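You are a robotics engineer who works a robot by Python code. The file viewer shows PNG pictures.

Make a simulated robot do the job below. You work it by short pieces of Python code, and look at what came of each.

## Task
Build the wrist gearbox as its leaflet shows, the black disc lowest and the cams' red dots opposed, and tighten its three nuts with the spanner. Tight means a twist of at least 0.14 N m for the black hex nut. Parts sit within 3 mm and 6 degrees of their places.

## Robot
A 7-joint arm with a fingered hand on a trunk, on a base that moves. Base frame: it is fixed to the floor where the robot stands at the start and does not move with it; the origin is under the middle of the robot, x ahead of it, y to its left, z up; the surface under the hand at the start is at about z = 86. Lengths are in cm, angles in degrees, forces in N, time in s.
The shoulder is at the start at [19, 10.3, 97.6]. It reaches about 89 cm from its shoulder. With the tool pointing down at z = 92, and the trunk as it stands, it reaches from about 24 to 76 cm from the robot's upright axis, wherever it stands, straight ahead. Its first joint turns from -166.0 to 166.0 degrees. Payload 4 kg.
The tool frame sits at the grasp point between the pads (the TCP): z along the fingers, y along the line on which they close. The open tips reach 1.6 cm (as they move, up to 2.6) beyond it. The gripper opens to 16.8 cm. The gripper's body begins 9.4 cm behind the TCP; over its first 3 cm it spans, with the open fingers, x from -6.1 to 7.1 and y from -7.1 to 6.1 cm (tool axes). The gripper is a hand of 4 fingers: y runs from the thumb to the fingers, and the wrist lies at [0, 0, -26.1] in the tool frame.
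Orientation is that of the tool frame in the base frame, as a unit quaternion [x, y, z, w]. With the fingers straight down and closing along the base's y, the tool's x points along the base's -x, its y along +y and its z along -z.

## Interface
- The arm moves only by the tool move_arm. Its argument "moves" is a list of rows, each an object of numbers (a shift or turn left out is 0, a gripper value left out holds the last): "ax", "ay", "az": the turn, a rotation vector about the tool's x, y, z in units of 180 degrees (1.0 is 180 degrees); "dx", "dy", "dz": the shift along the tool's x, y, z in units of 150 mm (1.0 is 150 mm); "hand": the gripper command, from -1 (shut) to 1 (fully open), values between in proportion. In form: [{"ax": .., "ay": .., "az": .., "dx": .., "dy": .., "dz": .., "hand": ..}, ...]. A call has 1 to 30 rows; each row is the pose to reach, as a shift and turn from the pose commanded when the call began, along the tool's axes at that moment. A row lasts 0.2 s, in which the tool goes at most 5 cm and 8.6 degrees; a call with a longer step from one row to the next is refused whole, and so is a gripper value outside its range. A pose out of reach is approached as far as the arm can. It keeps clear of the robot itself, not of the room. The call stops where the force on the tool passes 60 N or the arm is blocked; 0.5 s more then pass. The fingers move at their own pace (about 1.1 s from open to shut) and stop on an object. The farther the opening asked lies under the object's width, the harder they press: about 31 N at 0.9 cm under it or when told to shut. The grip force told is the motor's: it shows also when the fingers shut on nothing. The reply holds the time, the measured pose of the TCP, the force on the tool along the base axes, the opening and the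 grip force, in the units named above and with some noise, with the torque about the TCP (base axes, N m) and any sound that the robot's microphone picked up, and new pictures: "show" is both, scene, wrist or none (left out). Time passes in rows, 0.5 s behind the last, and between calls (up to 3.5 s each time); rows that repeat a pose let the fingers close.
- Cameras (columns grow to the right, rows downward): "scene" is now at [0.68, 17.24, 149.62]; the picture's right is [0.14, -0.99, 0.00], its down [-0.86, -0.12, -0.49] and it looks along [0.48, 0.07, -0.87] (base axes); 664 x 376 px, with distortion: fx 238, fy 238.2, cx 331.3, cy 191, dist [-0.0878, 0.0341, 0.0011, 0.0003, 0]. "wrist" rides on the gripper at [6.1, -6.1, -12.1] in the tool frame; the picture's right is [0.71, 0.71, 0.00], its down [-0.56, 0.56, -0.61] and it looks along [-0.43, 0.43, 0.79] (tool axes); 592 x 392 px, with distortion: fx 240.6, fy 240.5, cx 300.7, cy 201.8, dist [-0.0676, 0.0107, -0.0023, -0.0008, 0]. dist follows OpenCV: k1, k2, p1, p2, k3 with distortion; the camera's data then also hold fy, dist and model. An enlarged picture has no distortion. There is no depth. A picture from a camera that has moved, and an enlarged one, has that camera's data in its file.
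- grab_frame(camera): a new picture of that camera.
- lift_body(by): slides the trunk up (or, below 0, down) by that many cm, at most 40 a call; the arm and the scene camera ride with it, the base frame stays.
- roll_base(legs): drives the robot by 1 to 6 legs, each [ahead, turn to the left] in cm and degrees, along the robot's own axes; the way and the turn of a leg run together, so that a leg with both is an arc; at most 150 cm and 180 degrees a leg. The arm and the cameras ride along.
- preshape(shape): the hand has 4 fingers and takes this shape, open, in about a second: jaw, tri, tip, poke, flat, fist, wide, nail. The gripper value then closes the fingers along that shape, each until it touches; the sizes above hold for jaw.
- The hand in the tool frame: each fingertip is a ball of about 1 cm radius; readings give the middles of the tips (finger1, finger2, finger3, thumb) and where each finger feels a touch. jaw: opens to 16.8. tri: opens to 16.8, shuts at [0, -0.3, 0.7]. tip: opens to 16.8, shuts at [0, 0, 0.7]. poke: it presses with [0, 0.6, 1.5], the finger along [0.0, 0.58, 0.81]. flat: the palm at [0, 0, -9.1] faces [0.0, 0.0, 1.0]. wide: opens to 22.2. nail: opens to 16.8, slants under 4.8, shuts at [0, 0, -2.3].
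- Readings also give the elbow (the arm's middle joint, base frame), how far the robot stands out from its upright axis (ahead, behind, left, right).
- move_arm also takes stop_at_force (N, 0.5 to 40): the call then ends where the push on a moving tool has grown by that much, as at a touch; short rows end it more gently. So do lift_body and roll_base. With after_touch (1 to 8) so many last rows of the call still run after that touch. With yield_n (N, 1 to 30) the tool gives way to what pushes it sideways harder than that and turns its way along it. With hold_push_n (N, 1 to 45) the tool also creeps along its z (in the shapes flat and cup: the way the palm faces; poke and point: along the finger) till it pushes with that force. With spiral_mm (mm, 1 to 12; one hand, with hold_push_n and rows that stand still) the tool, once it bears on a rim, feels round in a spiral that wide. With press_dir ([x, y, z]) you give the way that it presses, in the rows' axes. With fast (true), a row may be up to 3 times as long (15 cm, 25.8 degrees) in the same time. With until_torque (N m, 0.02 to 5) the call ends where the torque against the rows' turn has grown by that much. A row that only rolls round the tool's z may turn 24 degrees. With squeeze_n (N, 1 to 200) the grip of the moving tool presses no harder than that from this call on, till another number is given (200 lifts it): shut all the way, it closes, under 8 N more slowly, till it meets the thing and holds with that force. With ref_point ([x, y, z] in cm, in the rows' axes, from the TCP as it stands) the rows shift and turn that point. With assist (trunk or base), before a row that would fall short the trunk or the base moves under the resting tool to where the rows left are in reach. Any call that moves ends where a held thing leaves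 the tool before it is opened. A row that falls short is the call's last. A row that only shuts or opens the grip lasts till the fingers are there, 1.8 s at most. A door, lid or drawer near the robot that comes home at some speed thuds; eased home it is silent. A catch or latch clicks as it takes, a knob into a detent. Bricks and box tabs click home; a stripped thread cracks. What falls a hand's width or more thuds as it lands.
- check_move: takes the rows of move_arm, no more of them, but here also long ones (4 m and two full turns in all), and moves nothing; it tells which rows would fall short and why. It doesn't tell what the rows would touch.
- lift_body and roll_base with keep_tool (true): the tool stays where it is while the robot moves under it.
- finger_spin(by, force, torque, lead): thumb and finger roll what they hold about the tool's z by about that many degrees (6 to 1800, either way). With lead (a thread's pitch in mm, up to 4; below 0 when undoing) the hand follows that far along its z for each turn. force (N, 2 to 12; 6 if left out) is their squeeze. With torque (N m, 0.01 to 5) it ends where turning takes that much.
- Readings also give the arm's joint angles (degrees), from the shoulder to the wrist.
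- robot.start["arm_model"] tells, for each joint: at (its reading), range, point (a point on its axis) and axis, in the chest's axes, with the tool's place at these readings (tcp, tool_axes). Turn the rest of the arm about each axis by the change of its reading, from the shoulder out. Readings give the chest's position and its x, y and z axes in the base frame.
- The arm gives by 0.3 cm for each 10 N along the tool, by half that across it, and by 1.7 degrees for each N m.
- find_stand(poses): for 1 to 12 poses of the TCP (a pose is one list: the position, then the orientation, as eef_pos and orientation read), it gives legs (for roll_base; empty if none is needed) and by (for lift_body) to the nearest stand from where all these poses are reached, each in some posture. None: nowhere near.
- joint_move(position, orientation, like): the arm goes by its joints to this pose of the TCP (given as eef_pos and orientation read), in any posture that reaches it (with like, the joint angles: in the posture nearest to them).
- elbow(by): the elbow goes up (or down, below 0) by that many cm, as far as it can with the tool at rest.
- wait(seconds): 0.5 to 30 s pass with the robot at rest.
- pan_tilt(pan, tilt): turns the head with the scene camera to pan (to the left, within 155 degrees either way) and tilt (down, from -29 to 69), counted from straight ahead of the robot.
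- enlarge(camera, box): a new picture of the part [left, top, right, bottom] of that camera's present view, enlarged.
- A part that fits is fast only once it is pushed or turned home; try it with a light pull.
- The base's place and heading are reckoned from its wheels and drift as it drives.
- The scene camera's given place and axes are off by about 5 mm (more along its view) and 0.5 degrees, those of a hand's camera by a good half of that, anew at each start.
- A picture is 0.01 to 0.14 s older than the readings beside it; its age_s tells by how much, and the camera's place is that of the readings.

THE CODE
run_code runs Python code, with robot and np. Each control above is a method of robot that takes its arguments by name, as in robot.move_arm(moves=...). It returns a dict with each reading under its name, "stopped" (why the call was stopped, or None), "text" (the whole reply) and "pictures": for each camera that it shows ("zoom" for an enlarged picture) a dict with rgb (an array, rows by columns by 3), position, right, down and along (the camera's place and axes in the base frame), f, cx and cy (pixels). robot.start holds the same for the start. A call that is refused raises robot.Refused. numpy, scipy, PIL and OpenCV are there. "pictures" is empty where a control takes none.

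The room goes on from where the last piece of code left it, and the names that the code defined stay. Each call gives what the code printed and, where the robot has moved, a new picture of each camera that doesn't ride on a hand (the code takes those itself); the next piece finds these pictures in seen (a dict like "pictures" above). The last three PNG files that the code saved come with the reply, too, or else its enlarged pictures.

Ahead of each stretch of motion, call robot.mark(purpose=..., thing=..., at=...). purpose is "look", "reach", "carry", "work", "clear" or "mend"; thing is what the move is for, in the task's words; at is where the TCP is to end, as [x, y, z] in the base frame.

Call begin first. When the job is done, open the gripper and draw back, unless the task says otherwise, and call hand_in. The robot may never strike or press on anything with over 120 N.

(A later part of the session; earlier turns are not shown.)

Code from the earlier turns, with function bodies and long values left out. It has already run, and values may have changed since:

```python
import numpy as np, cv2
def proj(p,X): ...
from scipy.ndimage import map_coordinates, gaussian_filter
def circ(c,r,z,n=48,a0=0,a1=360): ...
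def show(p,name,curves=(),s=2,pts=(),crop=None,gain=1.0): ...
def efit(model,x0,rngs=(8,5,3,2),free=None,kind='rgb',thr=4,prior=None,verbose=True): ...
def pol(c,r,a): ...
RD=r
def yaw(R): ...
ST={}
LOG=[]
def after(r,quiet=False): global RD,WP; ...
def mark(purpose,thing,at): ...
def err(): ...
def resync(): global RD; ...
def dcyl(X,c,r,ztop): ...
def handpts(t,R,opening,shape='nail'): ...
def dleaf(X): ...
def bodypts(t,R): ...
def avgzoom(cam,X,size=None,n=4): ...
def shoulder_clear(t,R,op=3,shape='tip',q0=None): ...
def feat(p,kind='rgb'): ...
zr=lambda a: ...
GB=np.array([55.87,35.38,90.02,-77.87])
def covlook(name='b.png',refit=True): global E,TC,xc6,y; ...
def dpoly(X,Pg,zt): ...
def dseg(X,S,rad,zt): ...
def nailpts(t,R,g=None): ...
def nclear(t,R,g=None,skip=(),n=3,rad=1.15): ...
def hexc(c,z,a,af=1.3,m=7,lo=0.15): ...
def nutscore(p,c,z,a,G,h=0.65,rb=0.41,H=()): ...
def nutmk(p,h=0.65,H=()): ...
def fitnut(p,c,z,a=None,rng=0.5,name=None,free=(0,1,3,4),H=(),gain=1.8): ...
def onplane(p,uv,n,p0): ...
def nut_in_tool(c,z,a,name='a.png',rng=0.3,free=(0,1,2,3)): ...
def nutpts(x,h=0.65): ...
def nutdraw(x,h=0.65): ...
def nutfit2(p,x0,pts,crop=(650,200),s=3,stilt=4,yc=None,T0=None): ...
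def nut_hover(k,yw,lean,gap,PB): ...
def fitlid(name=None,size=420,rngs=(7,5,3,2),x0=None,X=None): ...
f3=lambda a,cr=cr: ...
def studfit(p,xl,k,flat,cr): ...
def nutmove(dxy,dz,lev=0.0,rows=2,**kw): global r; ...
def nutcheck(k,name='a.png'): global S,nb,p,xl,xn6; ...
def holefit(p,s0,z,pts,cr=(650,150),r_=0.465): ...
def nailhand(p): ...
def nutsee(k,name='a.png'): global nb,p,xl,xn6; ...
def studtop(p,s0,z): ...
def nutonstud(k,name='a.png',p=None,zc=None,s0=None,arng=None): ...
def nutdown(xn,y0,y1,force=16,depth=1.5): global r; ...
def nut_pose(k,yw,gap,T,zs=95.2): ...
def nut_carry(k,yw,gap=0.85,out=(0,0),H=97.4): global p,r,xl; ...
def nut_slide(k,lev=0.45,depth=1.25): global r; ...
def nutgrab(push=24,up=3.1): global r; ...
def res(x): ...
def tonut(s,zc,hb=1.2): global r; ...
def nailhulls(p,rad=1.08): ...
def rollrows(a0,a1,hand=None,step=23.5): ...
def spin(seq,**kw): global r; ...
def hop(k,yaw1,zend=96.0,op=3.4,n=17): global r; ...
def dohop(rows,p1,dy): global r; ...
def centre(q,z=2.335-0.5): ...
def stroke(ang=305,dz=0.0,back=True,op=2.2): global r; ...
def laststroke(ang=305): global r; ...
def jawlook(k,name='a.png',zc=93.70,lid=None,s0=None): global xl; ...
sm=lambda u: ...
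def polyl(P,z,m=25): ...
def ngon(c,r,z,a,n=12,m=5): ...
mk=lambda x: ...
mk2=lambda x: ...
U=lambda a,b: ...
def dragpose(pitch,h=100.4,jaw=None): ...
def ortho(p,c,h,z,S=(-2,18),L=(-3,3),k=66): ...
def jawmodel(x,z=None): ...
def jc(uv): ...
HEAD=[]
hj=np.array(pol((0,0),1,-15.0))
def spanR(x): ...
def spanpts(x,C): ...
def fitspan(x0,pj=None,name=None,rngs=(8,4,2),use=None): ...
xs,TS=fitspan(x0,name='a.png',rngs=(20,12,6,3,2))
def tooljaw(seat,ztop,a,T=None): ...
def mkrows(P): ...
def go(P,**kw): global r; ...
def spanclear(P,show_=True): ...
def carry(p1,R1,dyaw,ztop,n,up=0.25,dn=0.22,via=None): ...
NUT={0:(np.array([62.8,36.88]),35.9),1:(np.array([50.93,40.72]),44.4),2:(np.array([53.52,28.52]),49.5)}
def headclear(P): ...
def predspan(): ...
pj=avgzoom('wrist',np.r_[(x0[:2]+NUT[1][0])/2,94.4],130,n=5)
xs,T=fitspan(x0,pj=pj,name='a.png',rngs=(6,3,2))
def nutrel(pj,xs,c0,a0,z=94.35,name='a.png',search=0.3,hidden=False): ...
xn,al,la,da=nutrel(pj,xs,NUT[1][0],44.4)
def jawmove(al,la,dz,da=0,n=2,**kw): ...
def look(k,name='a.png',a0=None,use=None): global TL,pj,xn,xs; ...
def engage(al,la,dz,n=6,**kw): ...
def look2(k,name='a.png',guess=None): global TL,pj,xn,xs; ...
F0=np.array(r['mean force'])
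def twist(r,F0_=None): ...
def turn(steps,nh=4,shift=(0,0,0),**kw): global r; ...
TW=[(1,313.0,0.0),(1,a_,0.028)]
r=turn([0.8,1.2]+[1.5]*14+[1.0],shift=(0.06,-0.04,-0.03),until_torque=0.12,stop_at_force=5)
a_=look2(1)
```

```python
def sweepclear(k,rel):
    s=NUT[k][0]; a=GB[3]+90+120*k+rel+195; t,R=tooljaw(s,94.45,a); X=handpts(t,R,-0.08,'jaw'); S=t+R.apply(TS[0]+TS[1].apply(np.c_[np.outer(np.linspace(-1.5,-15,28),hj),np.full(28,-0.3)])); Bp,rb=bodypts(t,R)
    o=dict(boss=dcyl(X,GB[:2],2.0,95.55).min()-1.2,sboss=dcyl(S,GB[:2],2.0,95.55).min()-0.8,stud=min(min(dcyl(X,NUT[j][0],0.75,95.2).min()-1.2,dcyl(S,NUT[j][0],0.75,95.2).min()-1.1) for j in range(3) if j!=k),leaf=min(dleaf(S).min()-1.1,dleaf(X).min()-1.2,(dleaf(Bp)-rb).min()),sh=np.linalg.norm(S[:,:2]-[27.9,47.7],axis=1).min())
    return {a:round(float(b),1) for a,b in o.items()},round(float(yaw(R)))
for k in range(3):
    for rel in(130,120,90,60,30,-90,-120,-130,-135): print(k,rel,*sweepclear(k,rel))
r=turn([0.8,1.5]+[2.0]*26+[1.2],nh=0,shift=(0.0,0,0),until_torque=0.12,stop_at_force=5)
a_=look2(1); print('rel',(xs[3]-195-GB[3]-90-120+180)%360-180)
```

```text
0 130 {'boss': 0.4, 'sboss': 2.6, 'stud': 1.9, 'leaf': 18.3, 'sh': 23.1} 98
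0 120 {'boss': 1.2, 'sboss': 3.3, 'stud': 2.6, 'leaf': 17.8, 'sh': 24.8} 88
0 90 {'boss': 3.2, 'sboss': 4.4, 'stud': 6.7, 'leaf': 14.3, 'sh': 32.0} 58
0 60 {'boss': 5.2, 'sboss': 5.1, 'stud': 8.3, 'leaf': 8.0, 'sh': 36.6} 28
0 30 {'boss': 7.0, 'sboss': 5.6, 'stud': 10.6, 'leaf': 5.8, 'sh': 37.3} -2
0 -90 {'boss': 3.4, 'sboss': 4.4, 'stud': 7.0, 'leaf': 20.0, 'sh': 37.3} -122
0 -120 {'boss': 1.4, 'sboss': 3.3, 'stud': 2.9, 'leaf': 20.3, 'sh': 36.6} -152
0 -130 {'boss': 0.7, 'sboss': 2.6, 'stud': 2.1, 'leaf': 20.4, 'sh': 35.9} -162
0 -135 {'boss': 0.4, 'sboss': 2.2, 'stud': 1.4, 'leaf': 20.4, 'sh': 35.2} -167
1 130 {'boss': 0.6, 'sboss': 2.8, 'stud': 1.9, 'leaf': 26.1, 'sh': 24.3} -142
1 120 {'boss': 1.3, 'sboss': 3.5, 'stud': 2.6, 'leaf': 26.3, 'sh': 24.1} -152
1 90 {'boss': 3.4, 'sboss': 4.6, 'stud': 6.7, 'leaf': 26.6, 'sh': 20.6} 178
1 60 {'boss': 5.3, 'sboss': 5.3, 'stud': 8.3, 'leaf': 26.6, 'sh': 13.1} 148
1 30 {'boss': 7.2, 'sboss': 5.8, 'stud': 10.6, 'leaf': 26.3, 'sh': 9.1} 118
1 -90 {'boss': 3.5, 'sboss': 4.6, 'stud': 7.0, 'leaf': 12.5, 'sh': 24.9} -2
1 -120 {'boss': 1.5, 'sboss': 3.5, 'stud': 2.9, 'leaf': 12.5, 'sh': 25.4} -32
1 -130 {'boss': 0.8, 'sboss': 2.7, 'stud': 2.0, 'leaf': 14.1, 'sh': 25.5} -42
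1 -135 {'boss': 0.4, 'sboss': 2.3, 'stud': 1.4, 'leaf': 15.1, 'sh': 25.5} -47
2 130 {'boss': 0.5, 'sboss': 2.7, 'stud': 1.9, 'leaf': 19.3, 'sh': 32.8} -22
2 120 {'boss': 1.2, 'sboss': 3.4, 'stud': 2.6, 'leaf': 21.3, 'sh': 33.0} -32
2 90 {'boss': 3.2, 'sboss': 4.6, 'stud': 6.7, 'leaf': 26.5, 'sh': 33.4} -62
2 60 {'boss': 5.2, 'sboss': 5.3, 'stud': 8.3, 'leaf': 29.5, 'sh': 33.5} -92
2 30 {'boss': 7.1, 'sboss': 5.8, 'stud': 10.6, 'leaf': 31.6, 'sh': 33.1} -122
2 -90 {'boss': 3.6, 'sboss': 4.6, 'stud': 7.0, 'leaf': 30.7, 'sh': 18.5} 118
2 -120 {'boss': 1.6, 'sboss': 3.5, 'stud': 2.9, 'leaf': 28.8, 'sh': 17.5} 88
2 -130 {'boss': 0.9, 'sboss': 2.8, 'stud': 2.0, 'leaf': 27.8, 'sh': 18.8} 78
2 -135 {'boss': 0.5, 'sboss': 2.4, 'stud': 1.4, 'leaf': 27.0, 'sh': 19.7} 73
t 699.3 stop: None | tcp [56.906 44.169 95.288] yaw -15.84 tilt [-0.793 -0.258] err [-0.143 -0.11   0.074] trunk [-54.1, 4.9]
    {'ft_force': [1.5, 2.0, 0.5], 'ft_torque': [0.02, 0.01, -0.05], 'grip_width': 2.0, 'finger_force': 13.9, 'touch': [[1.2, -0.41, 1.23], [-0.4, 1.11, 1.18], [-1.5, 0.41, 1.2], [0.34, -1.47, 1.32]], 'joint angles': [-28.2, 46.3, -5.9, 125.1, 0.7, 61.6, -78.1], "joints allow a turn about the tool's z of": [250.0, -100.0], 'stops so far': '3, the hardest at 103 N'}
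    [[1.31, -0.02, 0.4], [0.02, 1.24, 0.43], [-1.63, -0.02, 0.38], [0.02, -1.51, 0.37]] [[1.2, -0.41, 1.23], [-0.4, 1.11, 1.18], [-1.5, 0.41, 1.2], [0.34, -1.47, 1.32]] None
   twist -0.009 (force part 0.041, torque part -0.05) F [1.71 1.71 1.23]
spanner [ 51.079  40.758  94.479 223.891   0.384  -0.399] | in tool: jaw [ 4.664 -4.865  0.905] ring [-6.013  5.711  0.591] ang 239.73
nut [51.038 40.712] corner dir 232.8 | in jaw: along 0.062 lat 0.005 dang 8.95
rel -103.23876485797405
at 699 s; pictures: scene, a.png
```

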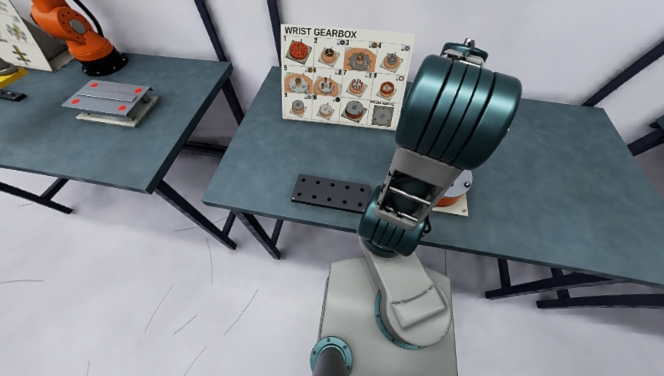

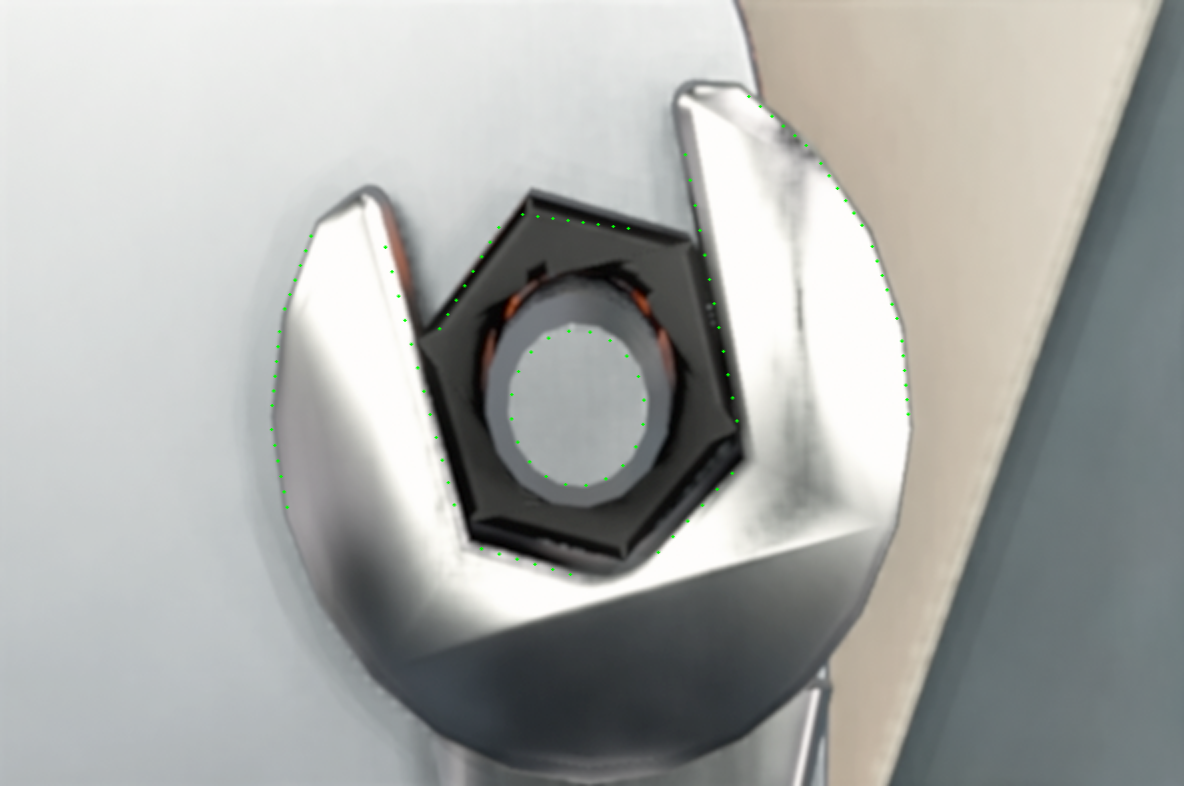

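```python
def look2(k,name='a.png',d0=1.5):
    "nut inside the jaw"
    global xs,xn,pj,TL
    x0=predspan(); pj=avgzoom('wrist',np.r_[x0[:2],94.4],110,n=5); xs,TL=fitspan(x0,pj=pj,rngs=(8,4,2),use=[4,5,6,7,8,9,10,2,3])
    ea=np.array(pol((0,0),1,xs[3])); na=np.array([-ea[1],ea[0]]); s=studtop(pj,xs[:2]+0.1*ea,95.19)
    Y=pj['rgb'].astype(float).mean(2); from scipy.ndimage import gaussian_filter
    Y=gaussian_filter(np.sqrt(Y),0.7)
    def front(c,a,rr=0.7505):
        V=[np.r_[pol(c,rr,a+d),94.35] for d in(-60,0,60)]; return [np.linspace(V[0],V[1],14)[4:-1],np.linspace(V[1],V[2],14)[1:-4]]
    def sc(i,j,a):
        c=s+i*ea+j*na; f=lambda rr:(lambda uv:map_coordinates(Y,[uv[:,1],uv[:,0]],order=1,mode='nearest'))(proj(pj,np.vstack(front(c,a,rr))))
        return (f(0.768)-f(0.733)).mean()
    b=max((sc(i,j,a),i,j,a) for i in np.arange(-0.02,0.101,0.01) for j in(-0.02,-0.01,0,0.01,0.02) for a in xs[3]+np.arange(-20,20.1,1.))
    from scipy.optimize import minimize
    o=minimize(lambda v:-sc(v[0]/100,v[1]/100,v[2]),[b[1]*100,b[2]*100,b[3]],method='Nelder-Mead',options=dict(initial_simplex=np.array([b[1]*100,b[2]*100,b[3]])+np.vstack([np.zeros(3),np.eye(3)*0.5]))).x
    c=s+o[0]/100*ea+o[1]/100*na; xn=np.r_[s,94.35,o[2]-30]; d=s-xs[:2]
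    print('nut',s,'corner dir %.1f'%o[2],'| in jaw: along %.3f lat %.3f dang %.2f'%(d@ea,d@na,o[2]-xs[3]),'rel %.1f'%((xs[3]-195-GB[3]-90-120*k+180)%360-180),o[:2].round(1))
    if name: show(pj,name,front(c,o[2])+[circ(s,0.29,95.19,20)]+[spanpts(xs,C) for C in HEAD],gain=1.3)
    t,R=ST['M']; look2.c=R.inv().apply(np.r_[s,94.1]-t); return o[2]
a_=look2(1,None)
r=turn([0.8,1.5]+[2.0]*13+[1.2],nh=3,shift=(0.07,0.09,0),until_torque=0.12,stop_at_force=5)
a_=look2(1)
```

```text
spanner [ 51.08   40.758  94.476 223.893   0.376  -0.396] | in tool: jaw [ 4.663 -4.864  0.908] ring [-6.014  5.712  0.592] ang 239.73
nut [51.023 40.697] corner dir 225.9 | in jaw: along 0.083 lat 0.005 dang 1.96 rel -103.2 [ 0.1 -1.7]
t 704.5 stop: None | tcp [57.826 40.993 95.31 ] yaw -45.22 tilt [-0.806  0.13 ] err [-0.234 -0.028  0.095] trunk [-54.1, 4.9]
    {'ft_force': [-0.8, -0.1, 0.0], 'mean force': [-0.12, -0.54, 0.53], 'ft_torque': [0.0, 0.07, 0.07], 'grip_width': 1.99, 'finger_force': 14.1, 'touch': [[1.19, -0.23, 1.29], [-0.43, 1.17, 1.25], [-1.48, 0.38, 1.2], [0.46, -1.48, 1.28]], 'joint angles': [-26.6, 51.0, -3.7, 122.8, 0.3, 61.7, -54.5], "joints allow a turn about the tool's z of": [230.0, -130.0], 'stops so far': '3, the hardest at 103 N'}
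    [[1.31, -0.02, 0.4], [0.02, 1.24, 0.43], [-1.63, -0.02, 0.38], [0.02, -1.51, 0.37]] [[1.19, -0.23, 1.29], [-0.43, 1.17, 1.25], [-1.48, 0.38, 1.2], [0.46, -1.48, 1.28]] None
   twist 0.013 (force part -0.057 mean, torque part 0.07) F [ 0.09 -0.83  1.26]
spanner [ 51.079  40.86   94.416 194.7     0.017  -0.454] | in tool: jaw [ 4.646 -4.876  0.988] ring [-5.993  5.735  0.581] ang 239.92
nut [50.988 40.827] corner dir 196.7 | in jaw: along 0.097 lat 0.009 dang 2.04 rel -132.4 [ 0.4 -1.7]
at 705 s; pictures: scene, a.png
```

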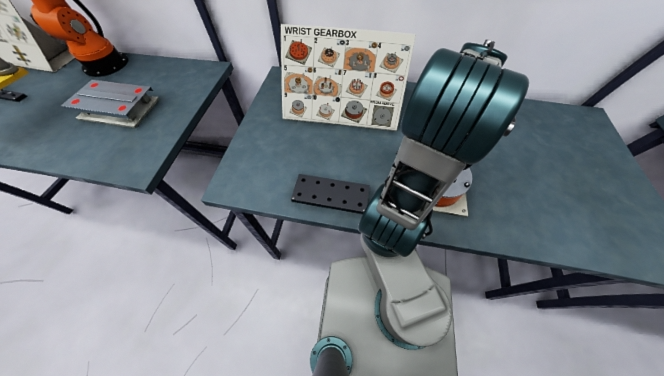

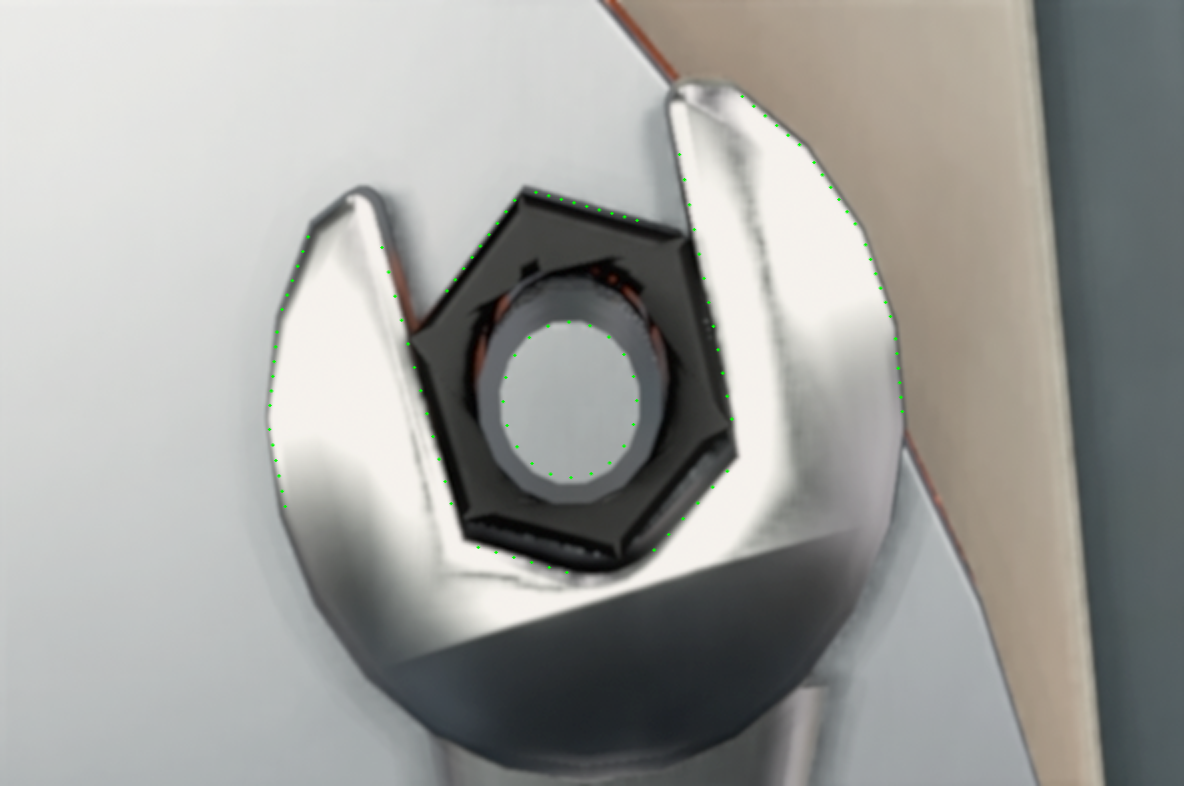

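```python
def reset(k,a1,piv=None,along=1.75,zt=None,n=None):
    "lift the jaw off the nut, swing back to the jaw direction a1, come down in front of the nut"
    R0_=ST['CR']; j0=ST['CP']+R0_.apply(TS[0]); e=(R0_*TS[1]).apply([1,0,0]); a0=np.degrees(np.arctan2(e[1],e[0])); dA=(a1-a0)%360; c0=j0[:2]+0.09*e[:2]; c1=c0 if piv is None else np.array(piv); z1=j0[2]-0.03 if zt is None else zt
    P=[]; mk=lambda c,al,z,da:(lambda R:(np.r_[c-al*np.array(pol((0,0),1,a0+da)),z]-R.apply(TS[0]),R,None))(zr(da)*R0_)
    P+=[mk(c0,0.12,j0[2]+0.2,1.5),mk(c0,0.18,j0[2]+0.65,2.0),mk(c0,0.3,j0[2]+1.05,3.5)]
    n=n or int(np.ceil((dA-3.5)/8.3+1.2)); w=np.ones(n); w[0]=0.6; w[-1]=0.3; w[-2]=0.8
    for u in np.cumsum(w)/w.sum():
        P.append(mk(c0+(c1-c0)*u,0.3+(along-0.3)*sm(u/0.45),j0[2]+1.05+(z1-j0[2]-1.05)*sm((u-0.72)/0.28),3.5+(dA-3.5)*u))
    return P
i0=[i for i,l in enumerate(LOG) if l[0].get('t')==682.4][-1]; cp,cr=LOG[i0][2],LOG[i0][3]; j=cp+cr.apply(TS[0]); piv1=j[:2]+0.09*np.array(pol((0,0),1,314.4)); print(piv1,j,ST['CP']+ST['CR'].apply(TS[0]))
P=reset(1,316.7,piv=piv1,zt=j[2]); print(len(P),headclear(P)); print(robot.check_move(moves=mkrows(P))['text']); print(shoulder_clear(P[-1][0],P[-1][1],0.9,'jaw',q0=np.array([-27,33,-34,147,2,67,-158.])))
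```

```text
[51.07  40.829] [51.007 40.893 94.34 ] [51.31  40.956 94.31 ]
19 [-0.19, 0.04, 0.17, 0.2, 0.25, 0.3, 0.37, 0.48, 0.55, 0.57, 0.55, 0.53, 0.51, 0.49, 0.35, 0.17, 0.16, 0.15, 0.14]
every row is in reach
fingertips at the last pose, as now bent (base frame): [[45.7, 46.3, 94.9], [44.8, 47.8, 94.9], [46.3, 49.1, 94.9], [47.4, 47.2, 94.9]]
(11.6, array([ -29.,   37.,  -33.,  147.,    2.,   65., -162.]))
at 705 s; pictures: scene
```

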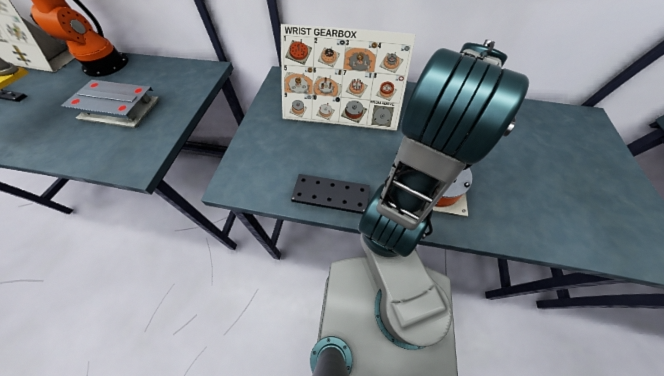

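```python
mark('carry','spanner',P[-1][0]); r=go(P,stop_at_force=None) if False else go(P)
look.k=None; NUT[1]=(np.array([50.95,40.72]),46.7)
al,la,da=look(1)
```

```text
t 708.8 stop: None | tcp [45.868 47.444 95.277] yaw 77.25 tilt [ 0.529 -0.719] err [-0.236 -0.236  0.033] trunk [-54.1, 4.9]
    {'ft_force': [0.0, 1.0, -1.4], 'ft_torque': [0.02, 0.0, 0.02], 'grip_width': 1.99, 'finger_force': 13.9, 'touch': [[1.27, -0.38, 1.32], [-0.4, 1.25, 1.25], [-1.51, 0.36, 1.19], [0.39, -1.49, 1.37]], 'joint angles': [-30.4, 40.0, -33.1, 146.5, 1.6, 66.2, -163.4], "joints allow a turn about the tool's z of": [340.0, -10.0], 'stops so far': '3, the hardest at 103 N'}
    [[1.31, -0.02, 0.4], [0.02, 1.24, 0.43], [-1.63, -0.02, 0.38], [0.02, -1.51, 0.37]] [[1.27, -0.38, 1.32], [-0.4, 1.25, 1.25], [-1.51, 0.36, 1.19], [0.39, -1.49, 1.37]]
spanner [ 49.607  41.824  94.398 317.182   0.078  -0.389] | in tool: jaw [ 4.647 -4.876  0.984] ring [-5.992  5.735  0.571] ang 239.93
nut [50.946 40.632 94.35  46.475] flat dir 46.5 | in jaw: along 1.792 lat 0.036 dang -0.71 head underside over cover 0.15
at 709 s; pictures: scene, a.png
```

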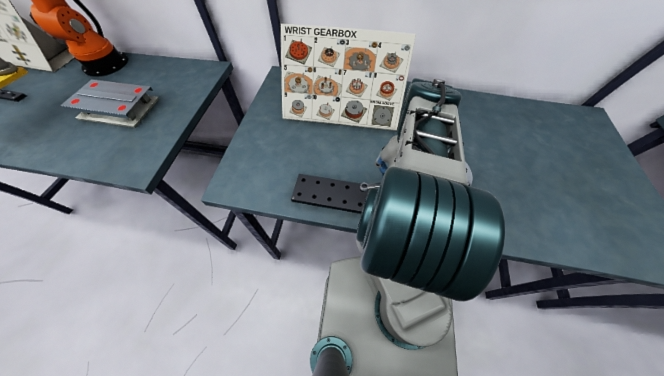

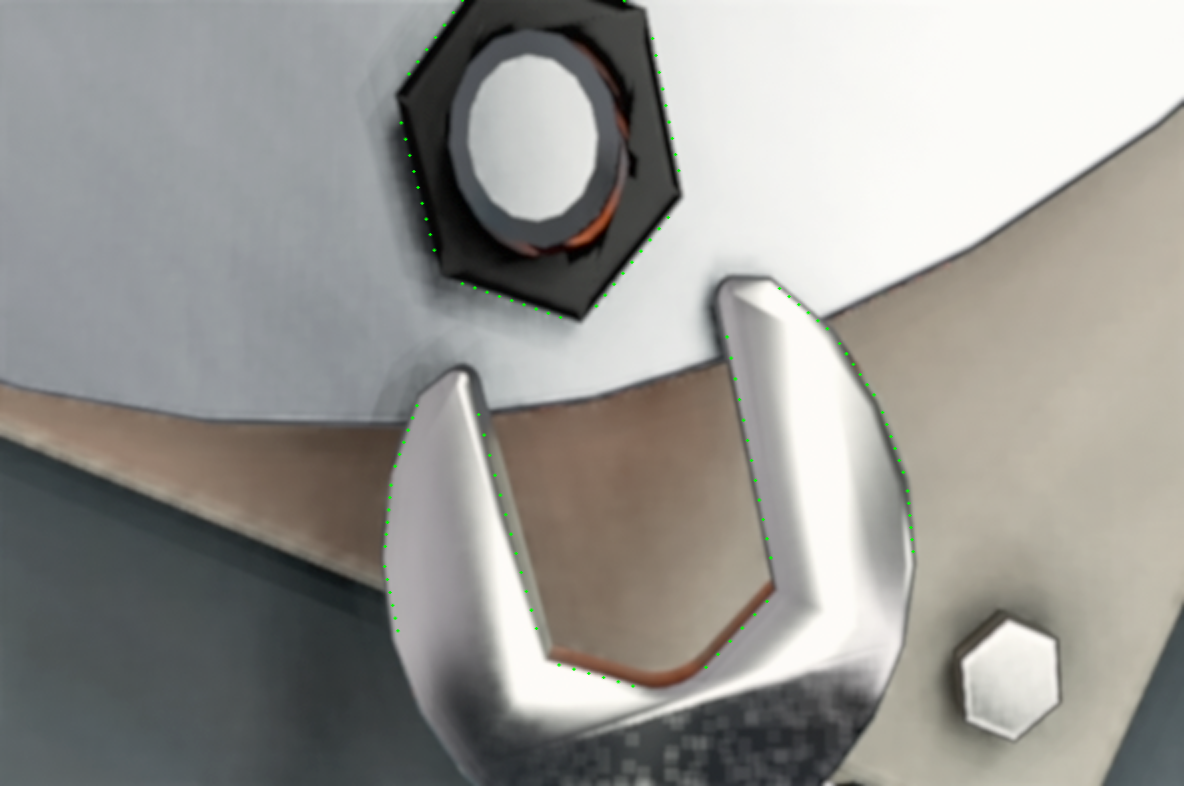

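```python
def engage(al,la,dz,nh=2):
    ea=np.array(pol((0,0),1,xs[3])); na=np.array([-ea[1],ea[0]]); p0=ST['CP'].copy(); d=al-1.42   # way left until the tips meet the flats
    S=[max(d*0.6,0.05),max(d+0.08,0.15),d+0.3,d+0.65,d+1.05,al-0.12]+[al-0.12]*nh
    P=[(p0+np.r_[s*ea+la*na,dz],ST['CR'],None) for s in S]; mark('carry','spanner',P[-1][0]); return go(P,stop_at_force=3)
r=engage(al,0.04,0.0); a_=look2(1); twist(r)
```

```text
t 710.2 stop: stopped in row 5: the force on the tool changed by as much as was asked; the commanded pose now lies on the row's line, as far along as the tool got | tcp [46.118 47.165 95.264] yaw 77.05 tilt [ 0.353 -0.697] err [-1.24   0.592  0.02 ] trunk [-54.0, 5.0]
    {'ft_force': [-0.3, -0.3, -1.9], 'ft_torque': [0.01, 0.02, -0.05], 'grip_width': 1.99, 'finger_force': 14.3, 'touch': [[1.17, -0.4, 1.2], [-0.31, 1.21, 1.2], [-1.51, 0.37, 1.16], [0.5, -1.49, 1.31]], 'joint angles': [-29.6, 39.6, -32.4, 146.3, 1.6, 65.7, -163.7], "joints allow a turn about the tool's z of": [340.0, -10.0], 'stops so far': '3, the hardest at 103 N', 'stopped in row 5': "the force on the tool changed by as much as was asked; the commanded pose now lies on the row's line, as far along as the tool got"}
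   resync cmd [46.304 47.121 95.273] yaw 77.13 tilt [ 0.492 -0.632] meas-cmd [-0.186  0.044 -0.009]
    [[1.31, -0.02, 0.4], [0.02, 1.24, 0.43], [-1.63, -0.02, 0.38], [0.02, -1.51, 0.37]] [[1.17, -0.4, 1.2], [-0.31, 1.21, 1.2], [-1.51, 0.37, 1.16], [0.5, -1.49, 1.31]]
spanner [ 49.826  41.527  94.376 316.915   0.014  -0.373] | in tool: jaw [ 4.653 -4.869  0.979] ring [-5.996  5.731  0.579] ang 239.87
nut [50.112 41.692] corner dir 330.0 | in jaw: along 0.096 lat 0.316 dang 13.13 rel -10.2 [-1.8 -0.2]
   twist -0.022 (force part 0.028, torque part -0.05) F [-0.09 -0.59 -1.17]
at 710 s; pictures: scene, a.png
```

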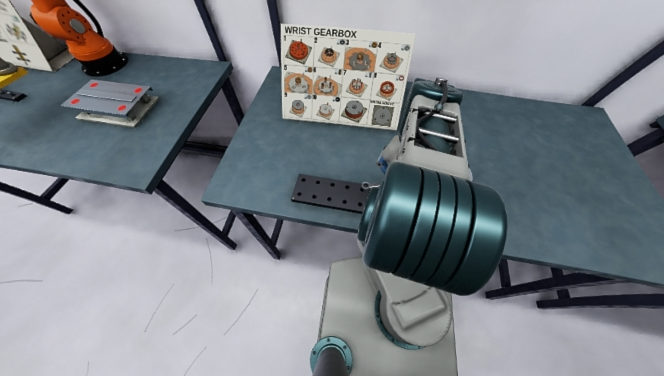

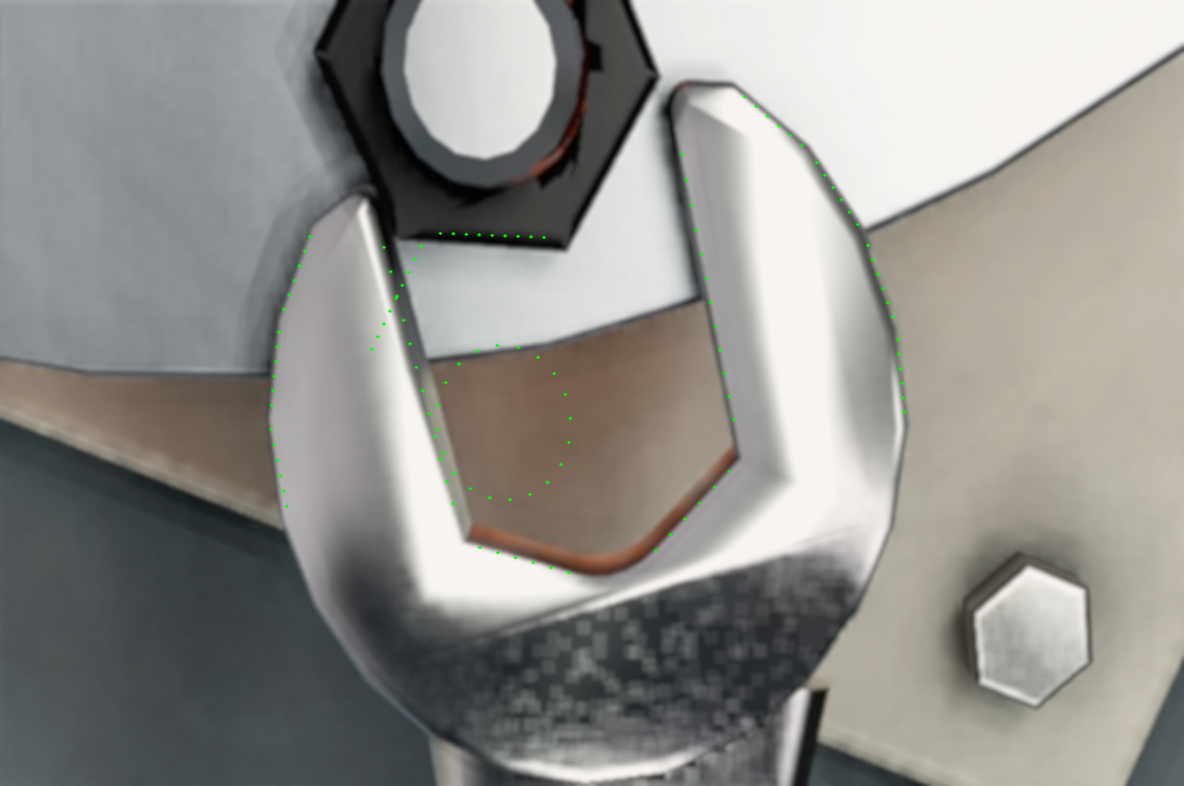

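```python
look.k=None; NUT[1]=(np.array([50.9,40.62]),59.5); al,la,da=look(1)
def jawto(al_keep,da,la=None,dz=0,n=3):
    "rows that put the seat al_keep in front of the measured nut, square to it"
    t,R=ST['M']; a1=xs[3]+da; goal=xn[:2]-al_keep*np.array(pol((0,0),1,a1)); d=goal-xs[:2]; R0_=ST['CR']; j0=ST['CP']+R0_.apply(TL[0]); P=[]
    for i in range(n):
        u=(i+1)/n; Rr=zr(da*u)*R0_; P.append((j0+np.r_[d*u,dz*u]-Rr.apply(TL[0]),Rr,None))
    return P
P=jawto(1.55,da); print(robot.check_move(moves=mkrows(P))['text']); print(shoulder_clear(P[-1][0],P[-1][1],0.9,'jaw',q0=np.array(RD['joint angles']))); print([ (j['range']) for j in robot.start['arm_model']['joints']] if 'joints' in robot.start['arm_model'] else robot.start['arm_model'])
pn=avgzoom('scene',np.array([40,50,96]),200,n=3); show(pn,'b.png',gain=1.5)
```

```text
spanner [ 49.826  41.53   94.376 316.923   0.017  -0.476] | in tool: jaw [ 4.65  -4.87   0.979] ring [-5.998  5.732  0.58 ] ang 239.88
nut [50.826 40.661 94.35  58.481] flat dir 58.5 | in jaw: along 1.324 lat 0.049 dang 11.56 head underside over cover 0.13
would fall short: row 3 (row 3: joint 4, 7 at its end (1 is at the shoulder); short by 0.8 cm and 5.0 degrees; another posture of the arm reaches the last pose; with assist the robot looks for a place from which the rows are in reach)
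fingertips at the last pose, as now bent (base frame): [[45.0, 45.1, 94.9], [43.8, 46.4, 94.9], [45.0, 47.9, 94.9], [46.5, 46.3, 94.9]]
(9.2, array([ -25.,   31.,  -36.,  147.,    2.,   70., -172.]))
{'at': [-38.35, 14.48, -18.52, 105.97, 0.1, 92.55, -66.23], 'range': [[-164.0, 164.0], [-135.0, 135.0], [-84.0, 118.0], [2.0, 147.0], [-84.0, 84.0], [-115.0, 115.0], [-172.0, 172.0]], 'point': [[6.0, -0.01, -15.97], [19.02, 10.29, -7.97], [19.02, 10.29, 0.01], [14.52, 8.29, 26.02], [33.7, 16.78, 30.55], [40.54, 19.79, 30.88], [40.54, 19.79, 23.88]], 'axis': [[0.0, 0.0001, -1.0], [0.0, 0.0001, -1.0], [-0.4047, 0.9145, 0.0001], [-0.4047, 0.9145, 0.0001], [0.0407, 0.0181, -0.999], [-0.403, 0.9152, 0.0002], [-0.0001, 0.0002, -1.0]], 'slides': [False, False, False, False, False, False, False], 'tcp': [40.54, 19.8, 4.81], 'tool_axes': [[-1.0, 0.0, 0.0001], [0.0, 1.0, 0.0002], [-0.0001, 0.0002, -1.0]]}
at 710 s; pictures: scene, a.png, b.png
```

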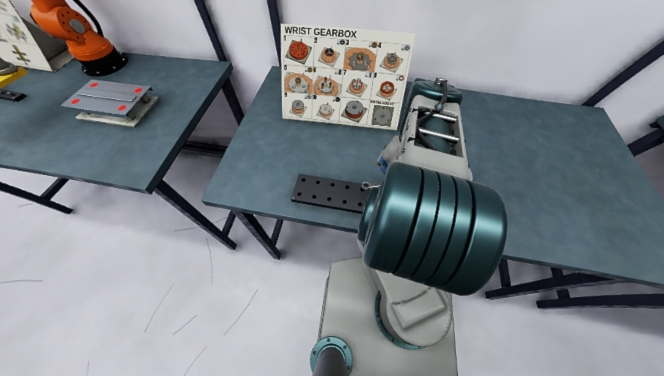

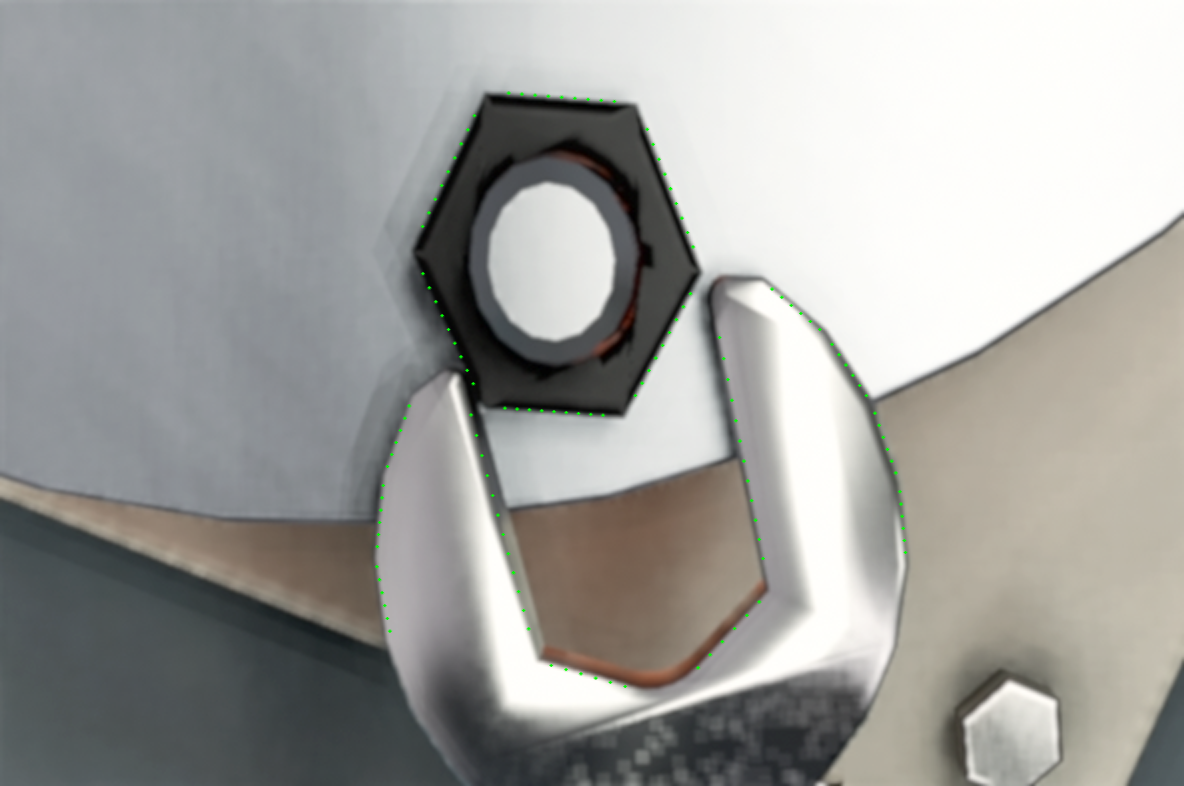

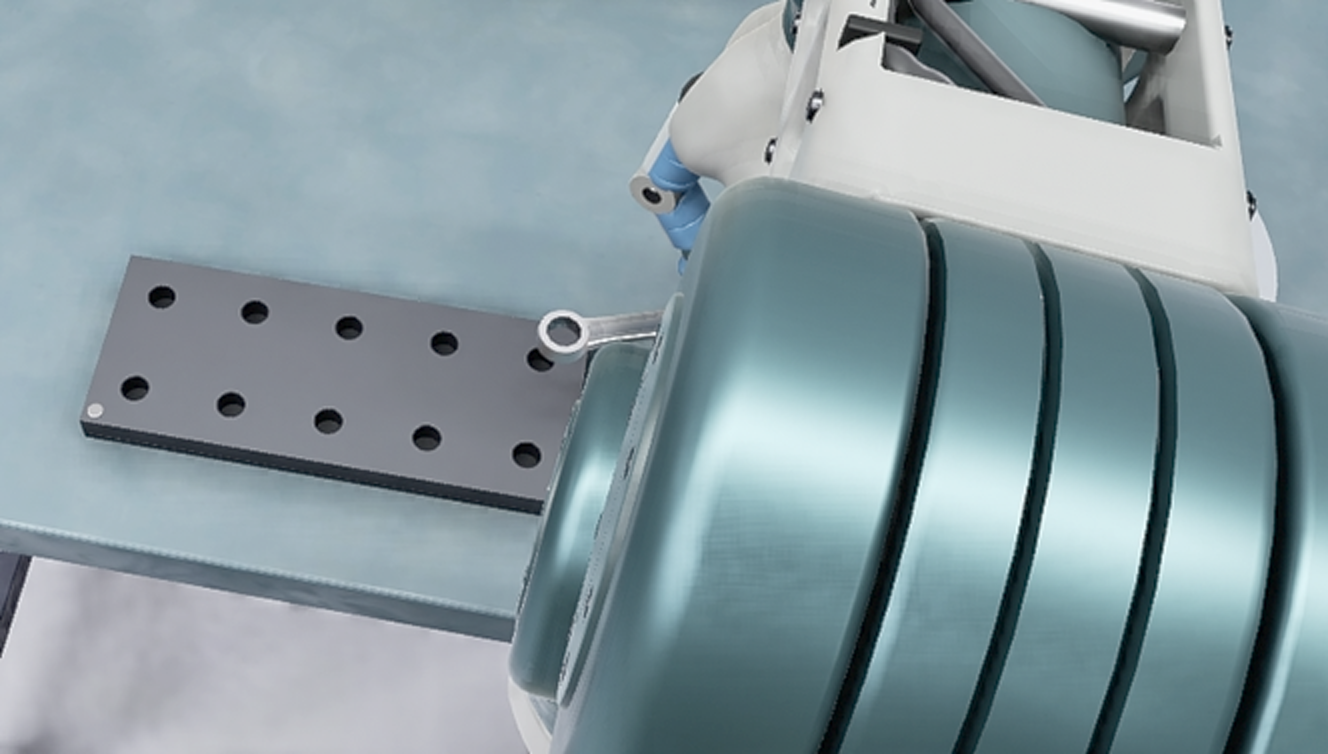

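```python
def orbit(da,al0,al1,n):
    R0_=ST['CR']; j0=ST['CP']+R0_.apply(TL[0]); a0=xs[3]; c=j0[:2]+(xn[:2]-xs[:2]); mk=lambda al,d:(lambda R:(np.r_[c-al*np.array(pol((0,0),1,a0+d)),j0[2]]-R.apply(TL[0]),R,None))(zr(d)*R0_)
    w=np.ones(n); w[0]=0.5; w[-1]=0.5
    return [mk(al0-0.25,0),mk(al0,0.02*da)]+[mk(al0+(al1-al0)*u,da*(0.02+0.98*u)) for u in np.cumsum(w)/w.sum()]
P=orbit(da-60,2.0,1.95,7); print(robot.check_move(moves=mkrows(P))['text'])
mark('mend','spanner',P[-1][0]); r=go(P)
al,la,da=look(1)
```

```text
every row is in reach
fingertips at the last pose, as now bent (base frame): [[51.7, 48.6, 94.9], [52.3, 50.3, 94.9], [54.3, 50.0, 94.9], [53.6, 47.9, 95.0]]
t 712.4 stop: None | tcp [52.698 49.343 95.216] yaw 28.66 tilt [-0.283 -0.782] err [-0.122  0.252 -0.057] trunk [-54.0, 5.0]
    {'ft_force': [-0.4, -0.2, -0.1], 'ft_torque': [0.0, 0.02, -0.01], 'grip_width': 1.99, 'finger_force': 13.7, 'touch': [[1.23, -0.41, 1.18], [-0.37, 1.26, 1.21], [-1.5, 0.47, 1.19], [0.43, -1.47, 1.3]], 'joint angles': [-34.2, 43.0, -12.7, 131.5, 1.7, 61.5, -114.1], "joints allow a turn about the tool's z of": [290.0, -80.0], 'stops so far': '3, the hardest at 103 N'}
    [[1.31, -0.02, 0.4], [0.02, 1.24, 0.43], [-1.63, -0.02, 0.38], [0.02, -1.51, 0.37]] [[1.23, -0.41, 1.18], [-0.37, 1.26, 1.21], [-1.5, 0.47, 1.19], [0.43, -1.47, 1.3]]
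spanner [ 50.959  42.83   94.313 268.608  -0.028  -0.429] | in tool: jaw [ 4.639 -4.872  1.001] ring [-5.995  5.743  0.576] ang 239.95
nut [50.878 40.879 94.35  58.359] flat dir 58.4 | in jaw: along 1.952 lat -0.033 dang -0.25 head underside over cover 0.06
at 712 s; pictures: scene, a.png
```

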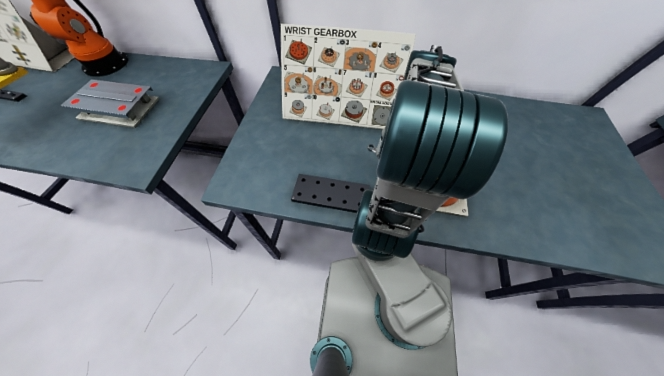

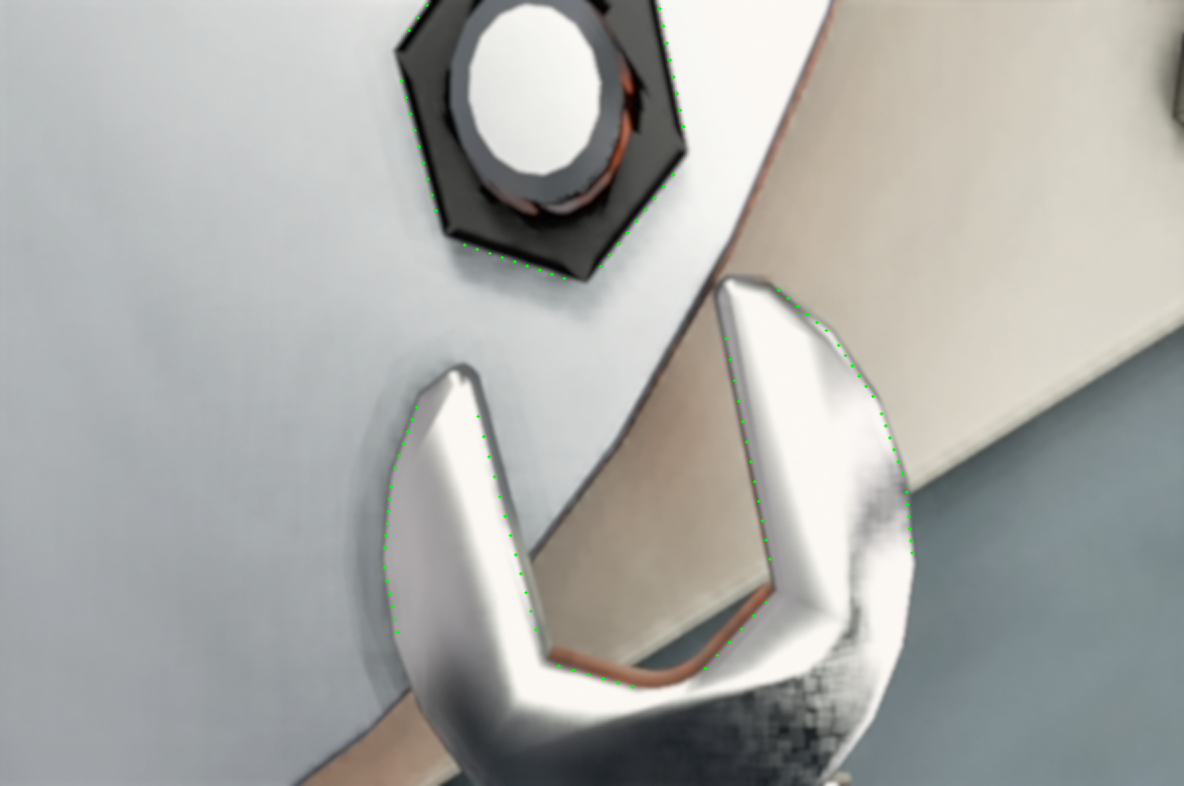

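```python
mark('carry','spanner',ST['CP']+[0,-0.45,0.08]); jawmove(al-1.5,la-0.015,0.08,n=2); al,la,da=look(1)
```

```text
t 713.3 stop: None | tcp [52.8   48.715 95.198] yaw 28.87 tilt [-0.129 -0.815] err [ 0.04   0.075 -0.155] trunk [-54.0, 5.0]
    {'ft_force': [-0.8, -0.1, -0.8], 'ft_torque': [0.0, -0.04, -0.02], 'grip_width': 1.99, 'finger_force': 14.0, 'touch': [[1.21, -0.34, 1.22], [-0.37, 1.25, 1.23], [-1.48, 0.42, 1.22], [0.45, -1.49, 1.37]], 'joint angles': [-33.6, 43.2, -13.3, 132.0, 1.7, 61.6, -115.1], "joints allow a turn about the tool's z of": [290.0, -80.0], 'stops so far': '3, the hardest at 103 N'}
    [[1.31, -0.02, 0.4], [0.02, 1.24, 0.43], [-1.63, -0.02, 0.38], [0.02, -1.51, 0.37]] [[1.21, -0.34, 1.22], [-0.37, 1.25, 1.23], [-1.48, 0.42, 1.22], [0.45, -1.49, 1.37]]
spanner [ 51.085  42.196  94.294 268.804  -0.039  -0.271] | in tool: jaw [ 4.641 -4.87   1.001] ring [-5.996  5.742  0.576] ang 239.94
nut [51.043 40.734 94.35  58.644] flat dir 58.6 | in jaw: along 1.462 lat -0.011 dang -0.16 head underside over cover 0.04
at 713 s; pictures: scene, a.png
```

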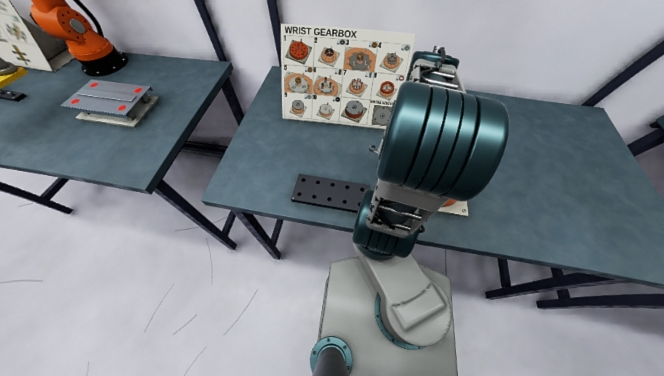

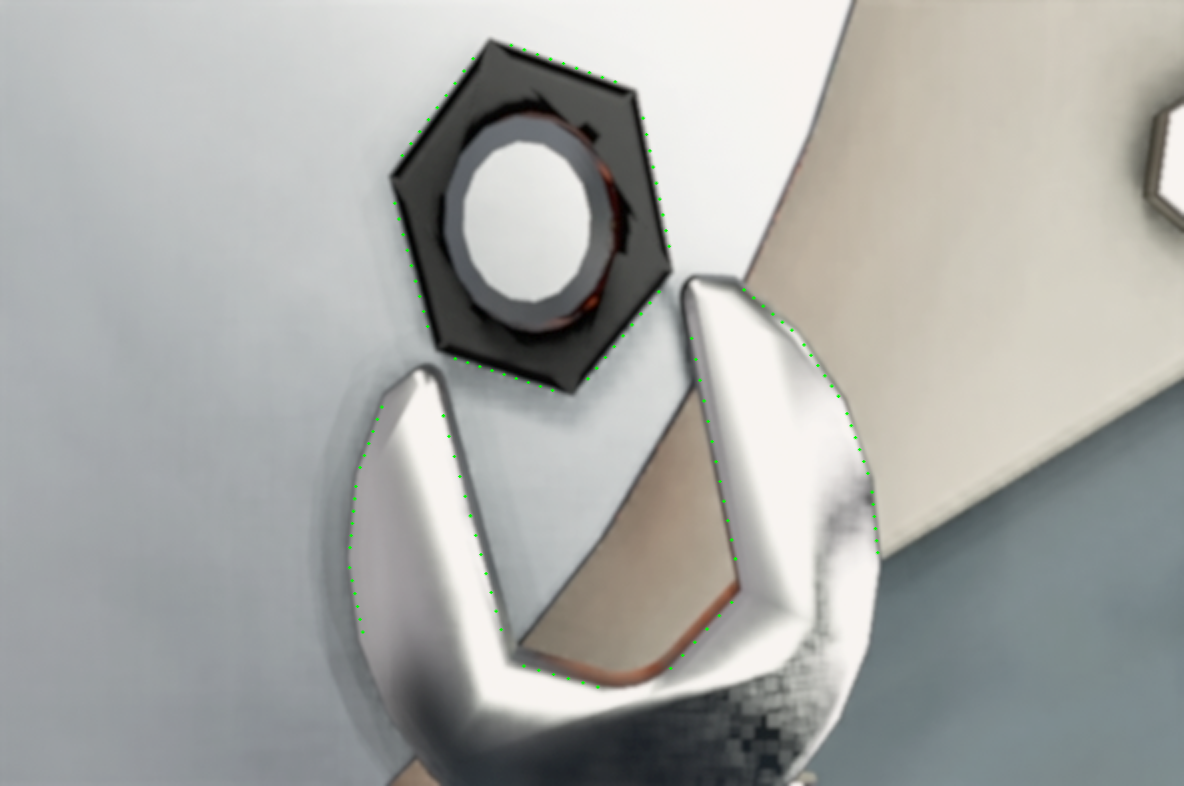

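```python
def engage(al,la,dz,nh=2):
    ea=np.array(pol((0,0),1,xs[3])); na=np.array([-ea[1],ea[0]]); p0=ST['CP'].copy(); f=np.array([0.06,0.16,0.34,0.6,0.85,1]+[1]*nh)
    P=[(p0+np.r_[(al-0.11)*u*ea+la*na,dz*min(1,u/0.34)],ST['CR'],None) for u in f]; mark('carry','spanner',P[-1][0]); return go(P,stop_at_force=3)
r=engage(al,-0.016,0.05); a_=look2(1); twist(r)
```

```text
t 715.0 stop: None | tcp [52.78  47.412 95.356] yaw 28.70 tilt [-0.244 -0.793] err [ 0.063  0.124 -0.047] trunk [-54.0, 5.0]
    {'ft_force': [-2.1, 0.1, -0.6], 'mean force': [-1.05, -0.02, -0.72], 'ft_torque': [0.02, 0.01, -0.08], 'grip_width': 1.99, 'finger_force': 14.2, 'touch': [[1.2, -0.47, 1.18], [-0.4, 1.15, 1.18], [-1.52, 0.41, 1.2], [0.39, -1.45, 1.27]], 'joint angles': [-31.9, 43.8, -14.4, 132.6, 1.8, 62.0, -117.3], "joints allow a turn about the tool's z of": [290.0, -60.0], 'stops so far': '3, the hardest at 103 N'}
    [[1.31, -0.02, 0.4], [0.02, 1.24, 0.43], [-1.63, -0.02, 0.38], [0.02, -1.51, 0.37]] [[1.2, -0.47, 1.18], [-0.4, 1.15, 1.18], [-1.52, 0.41, 1.2], [0.39, -1.45, 1.27]]
spanner [ 51.016  40.882  94.505 268.517   0.094  -0.324] | in tool: jaw [ 4.674 -4.872  0.949] ring [-5.986  5.718  0.557] ang 239.82
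nut [51.023 40.746] corner dir 268.7 | in jaw: along 0.136 lat 0.010 dang 0.17 rel -58.6 [-0.5 -1.1]
   twist -0.029 (force part 0.051 mean, torque part -0.08) F [-0.84 -0.31  0.01]
at 715 s; pictures: scene, a.png
```

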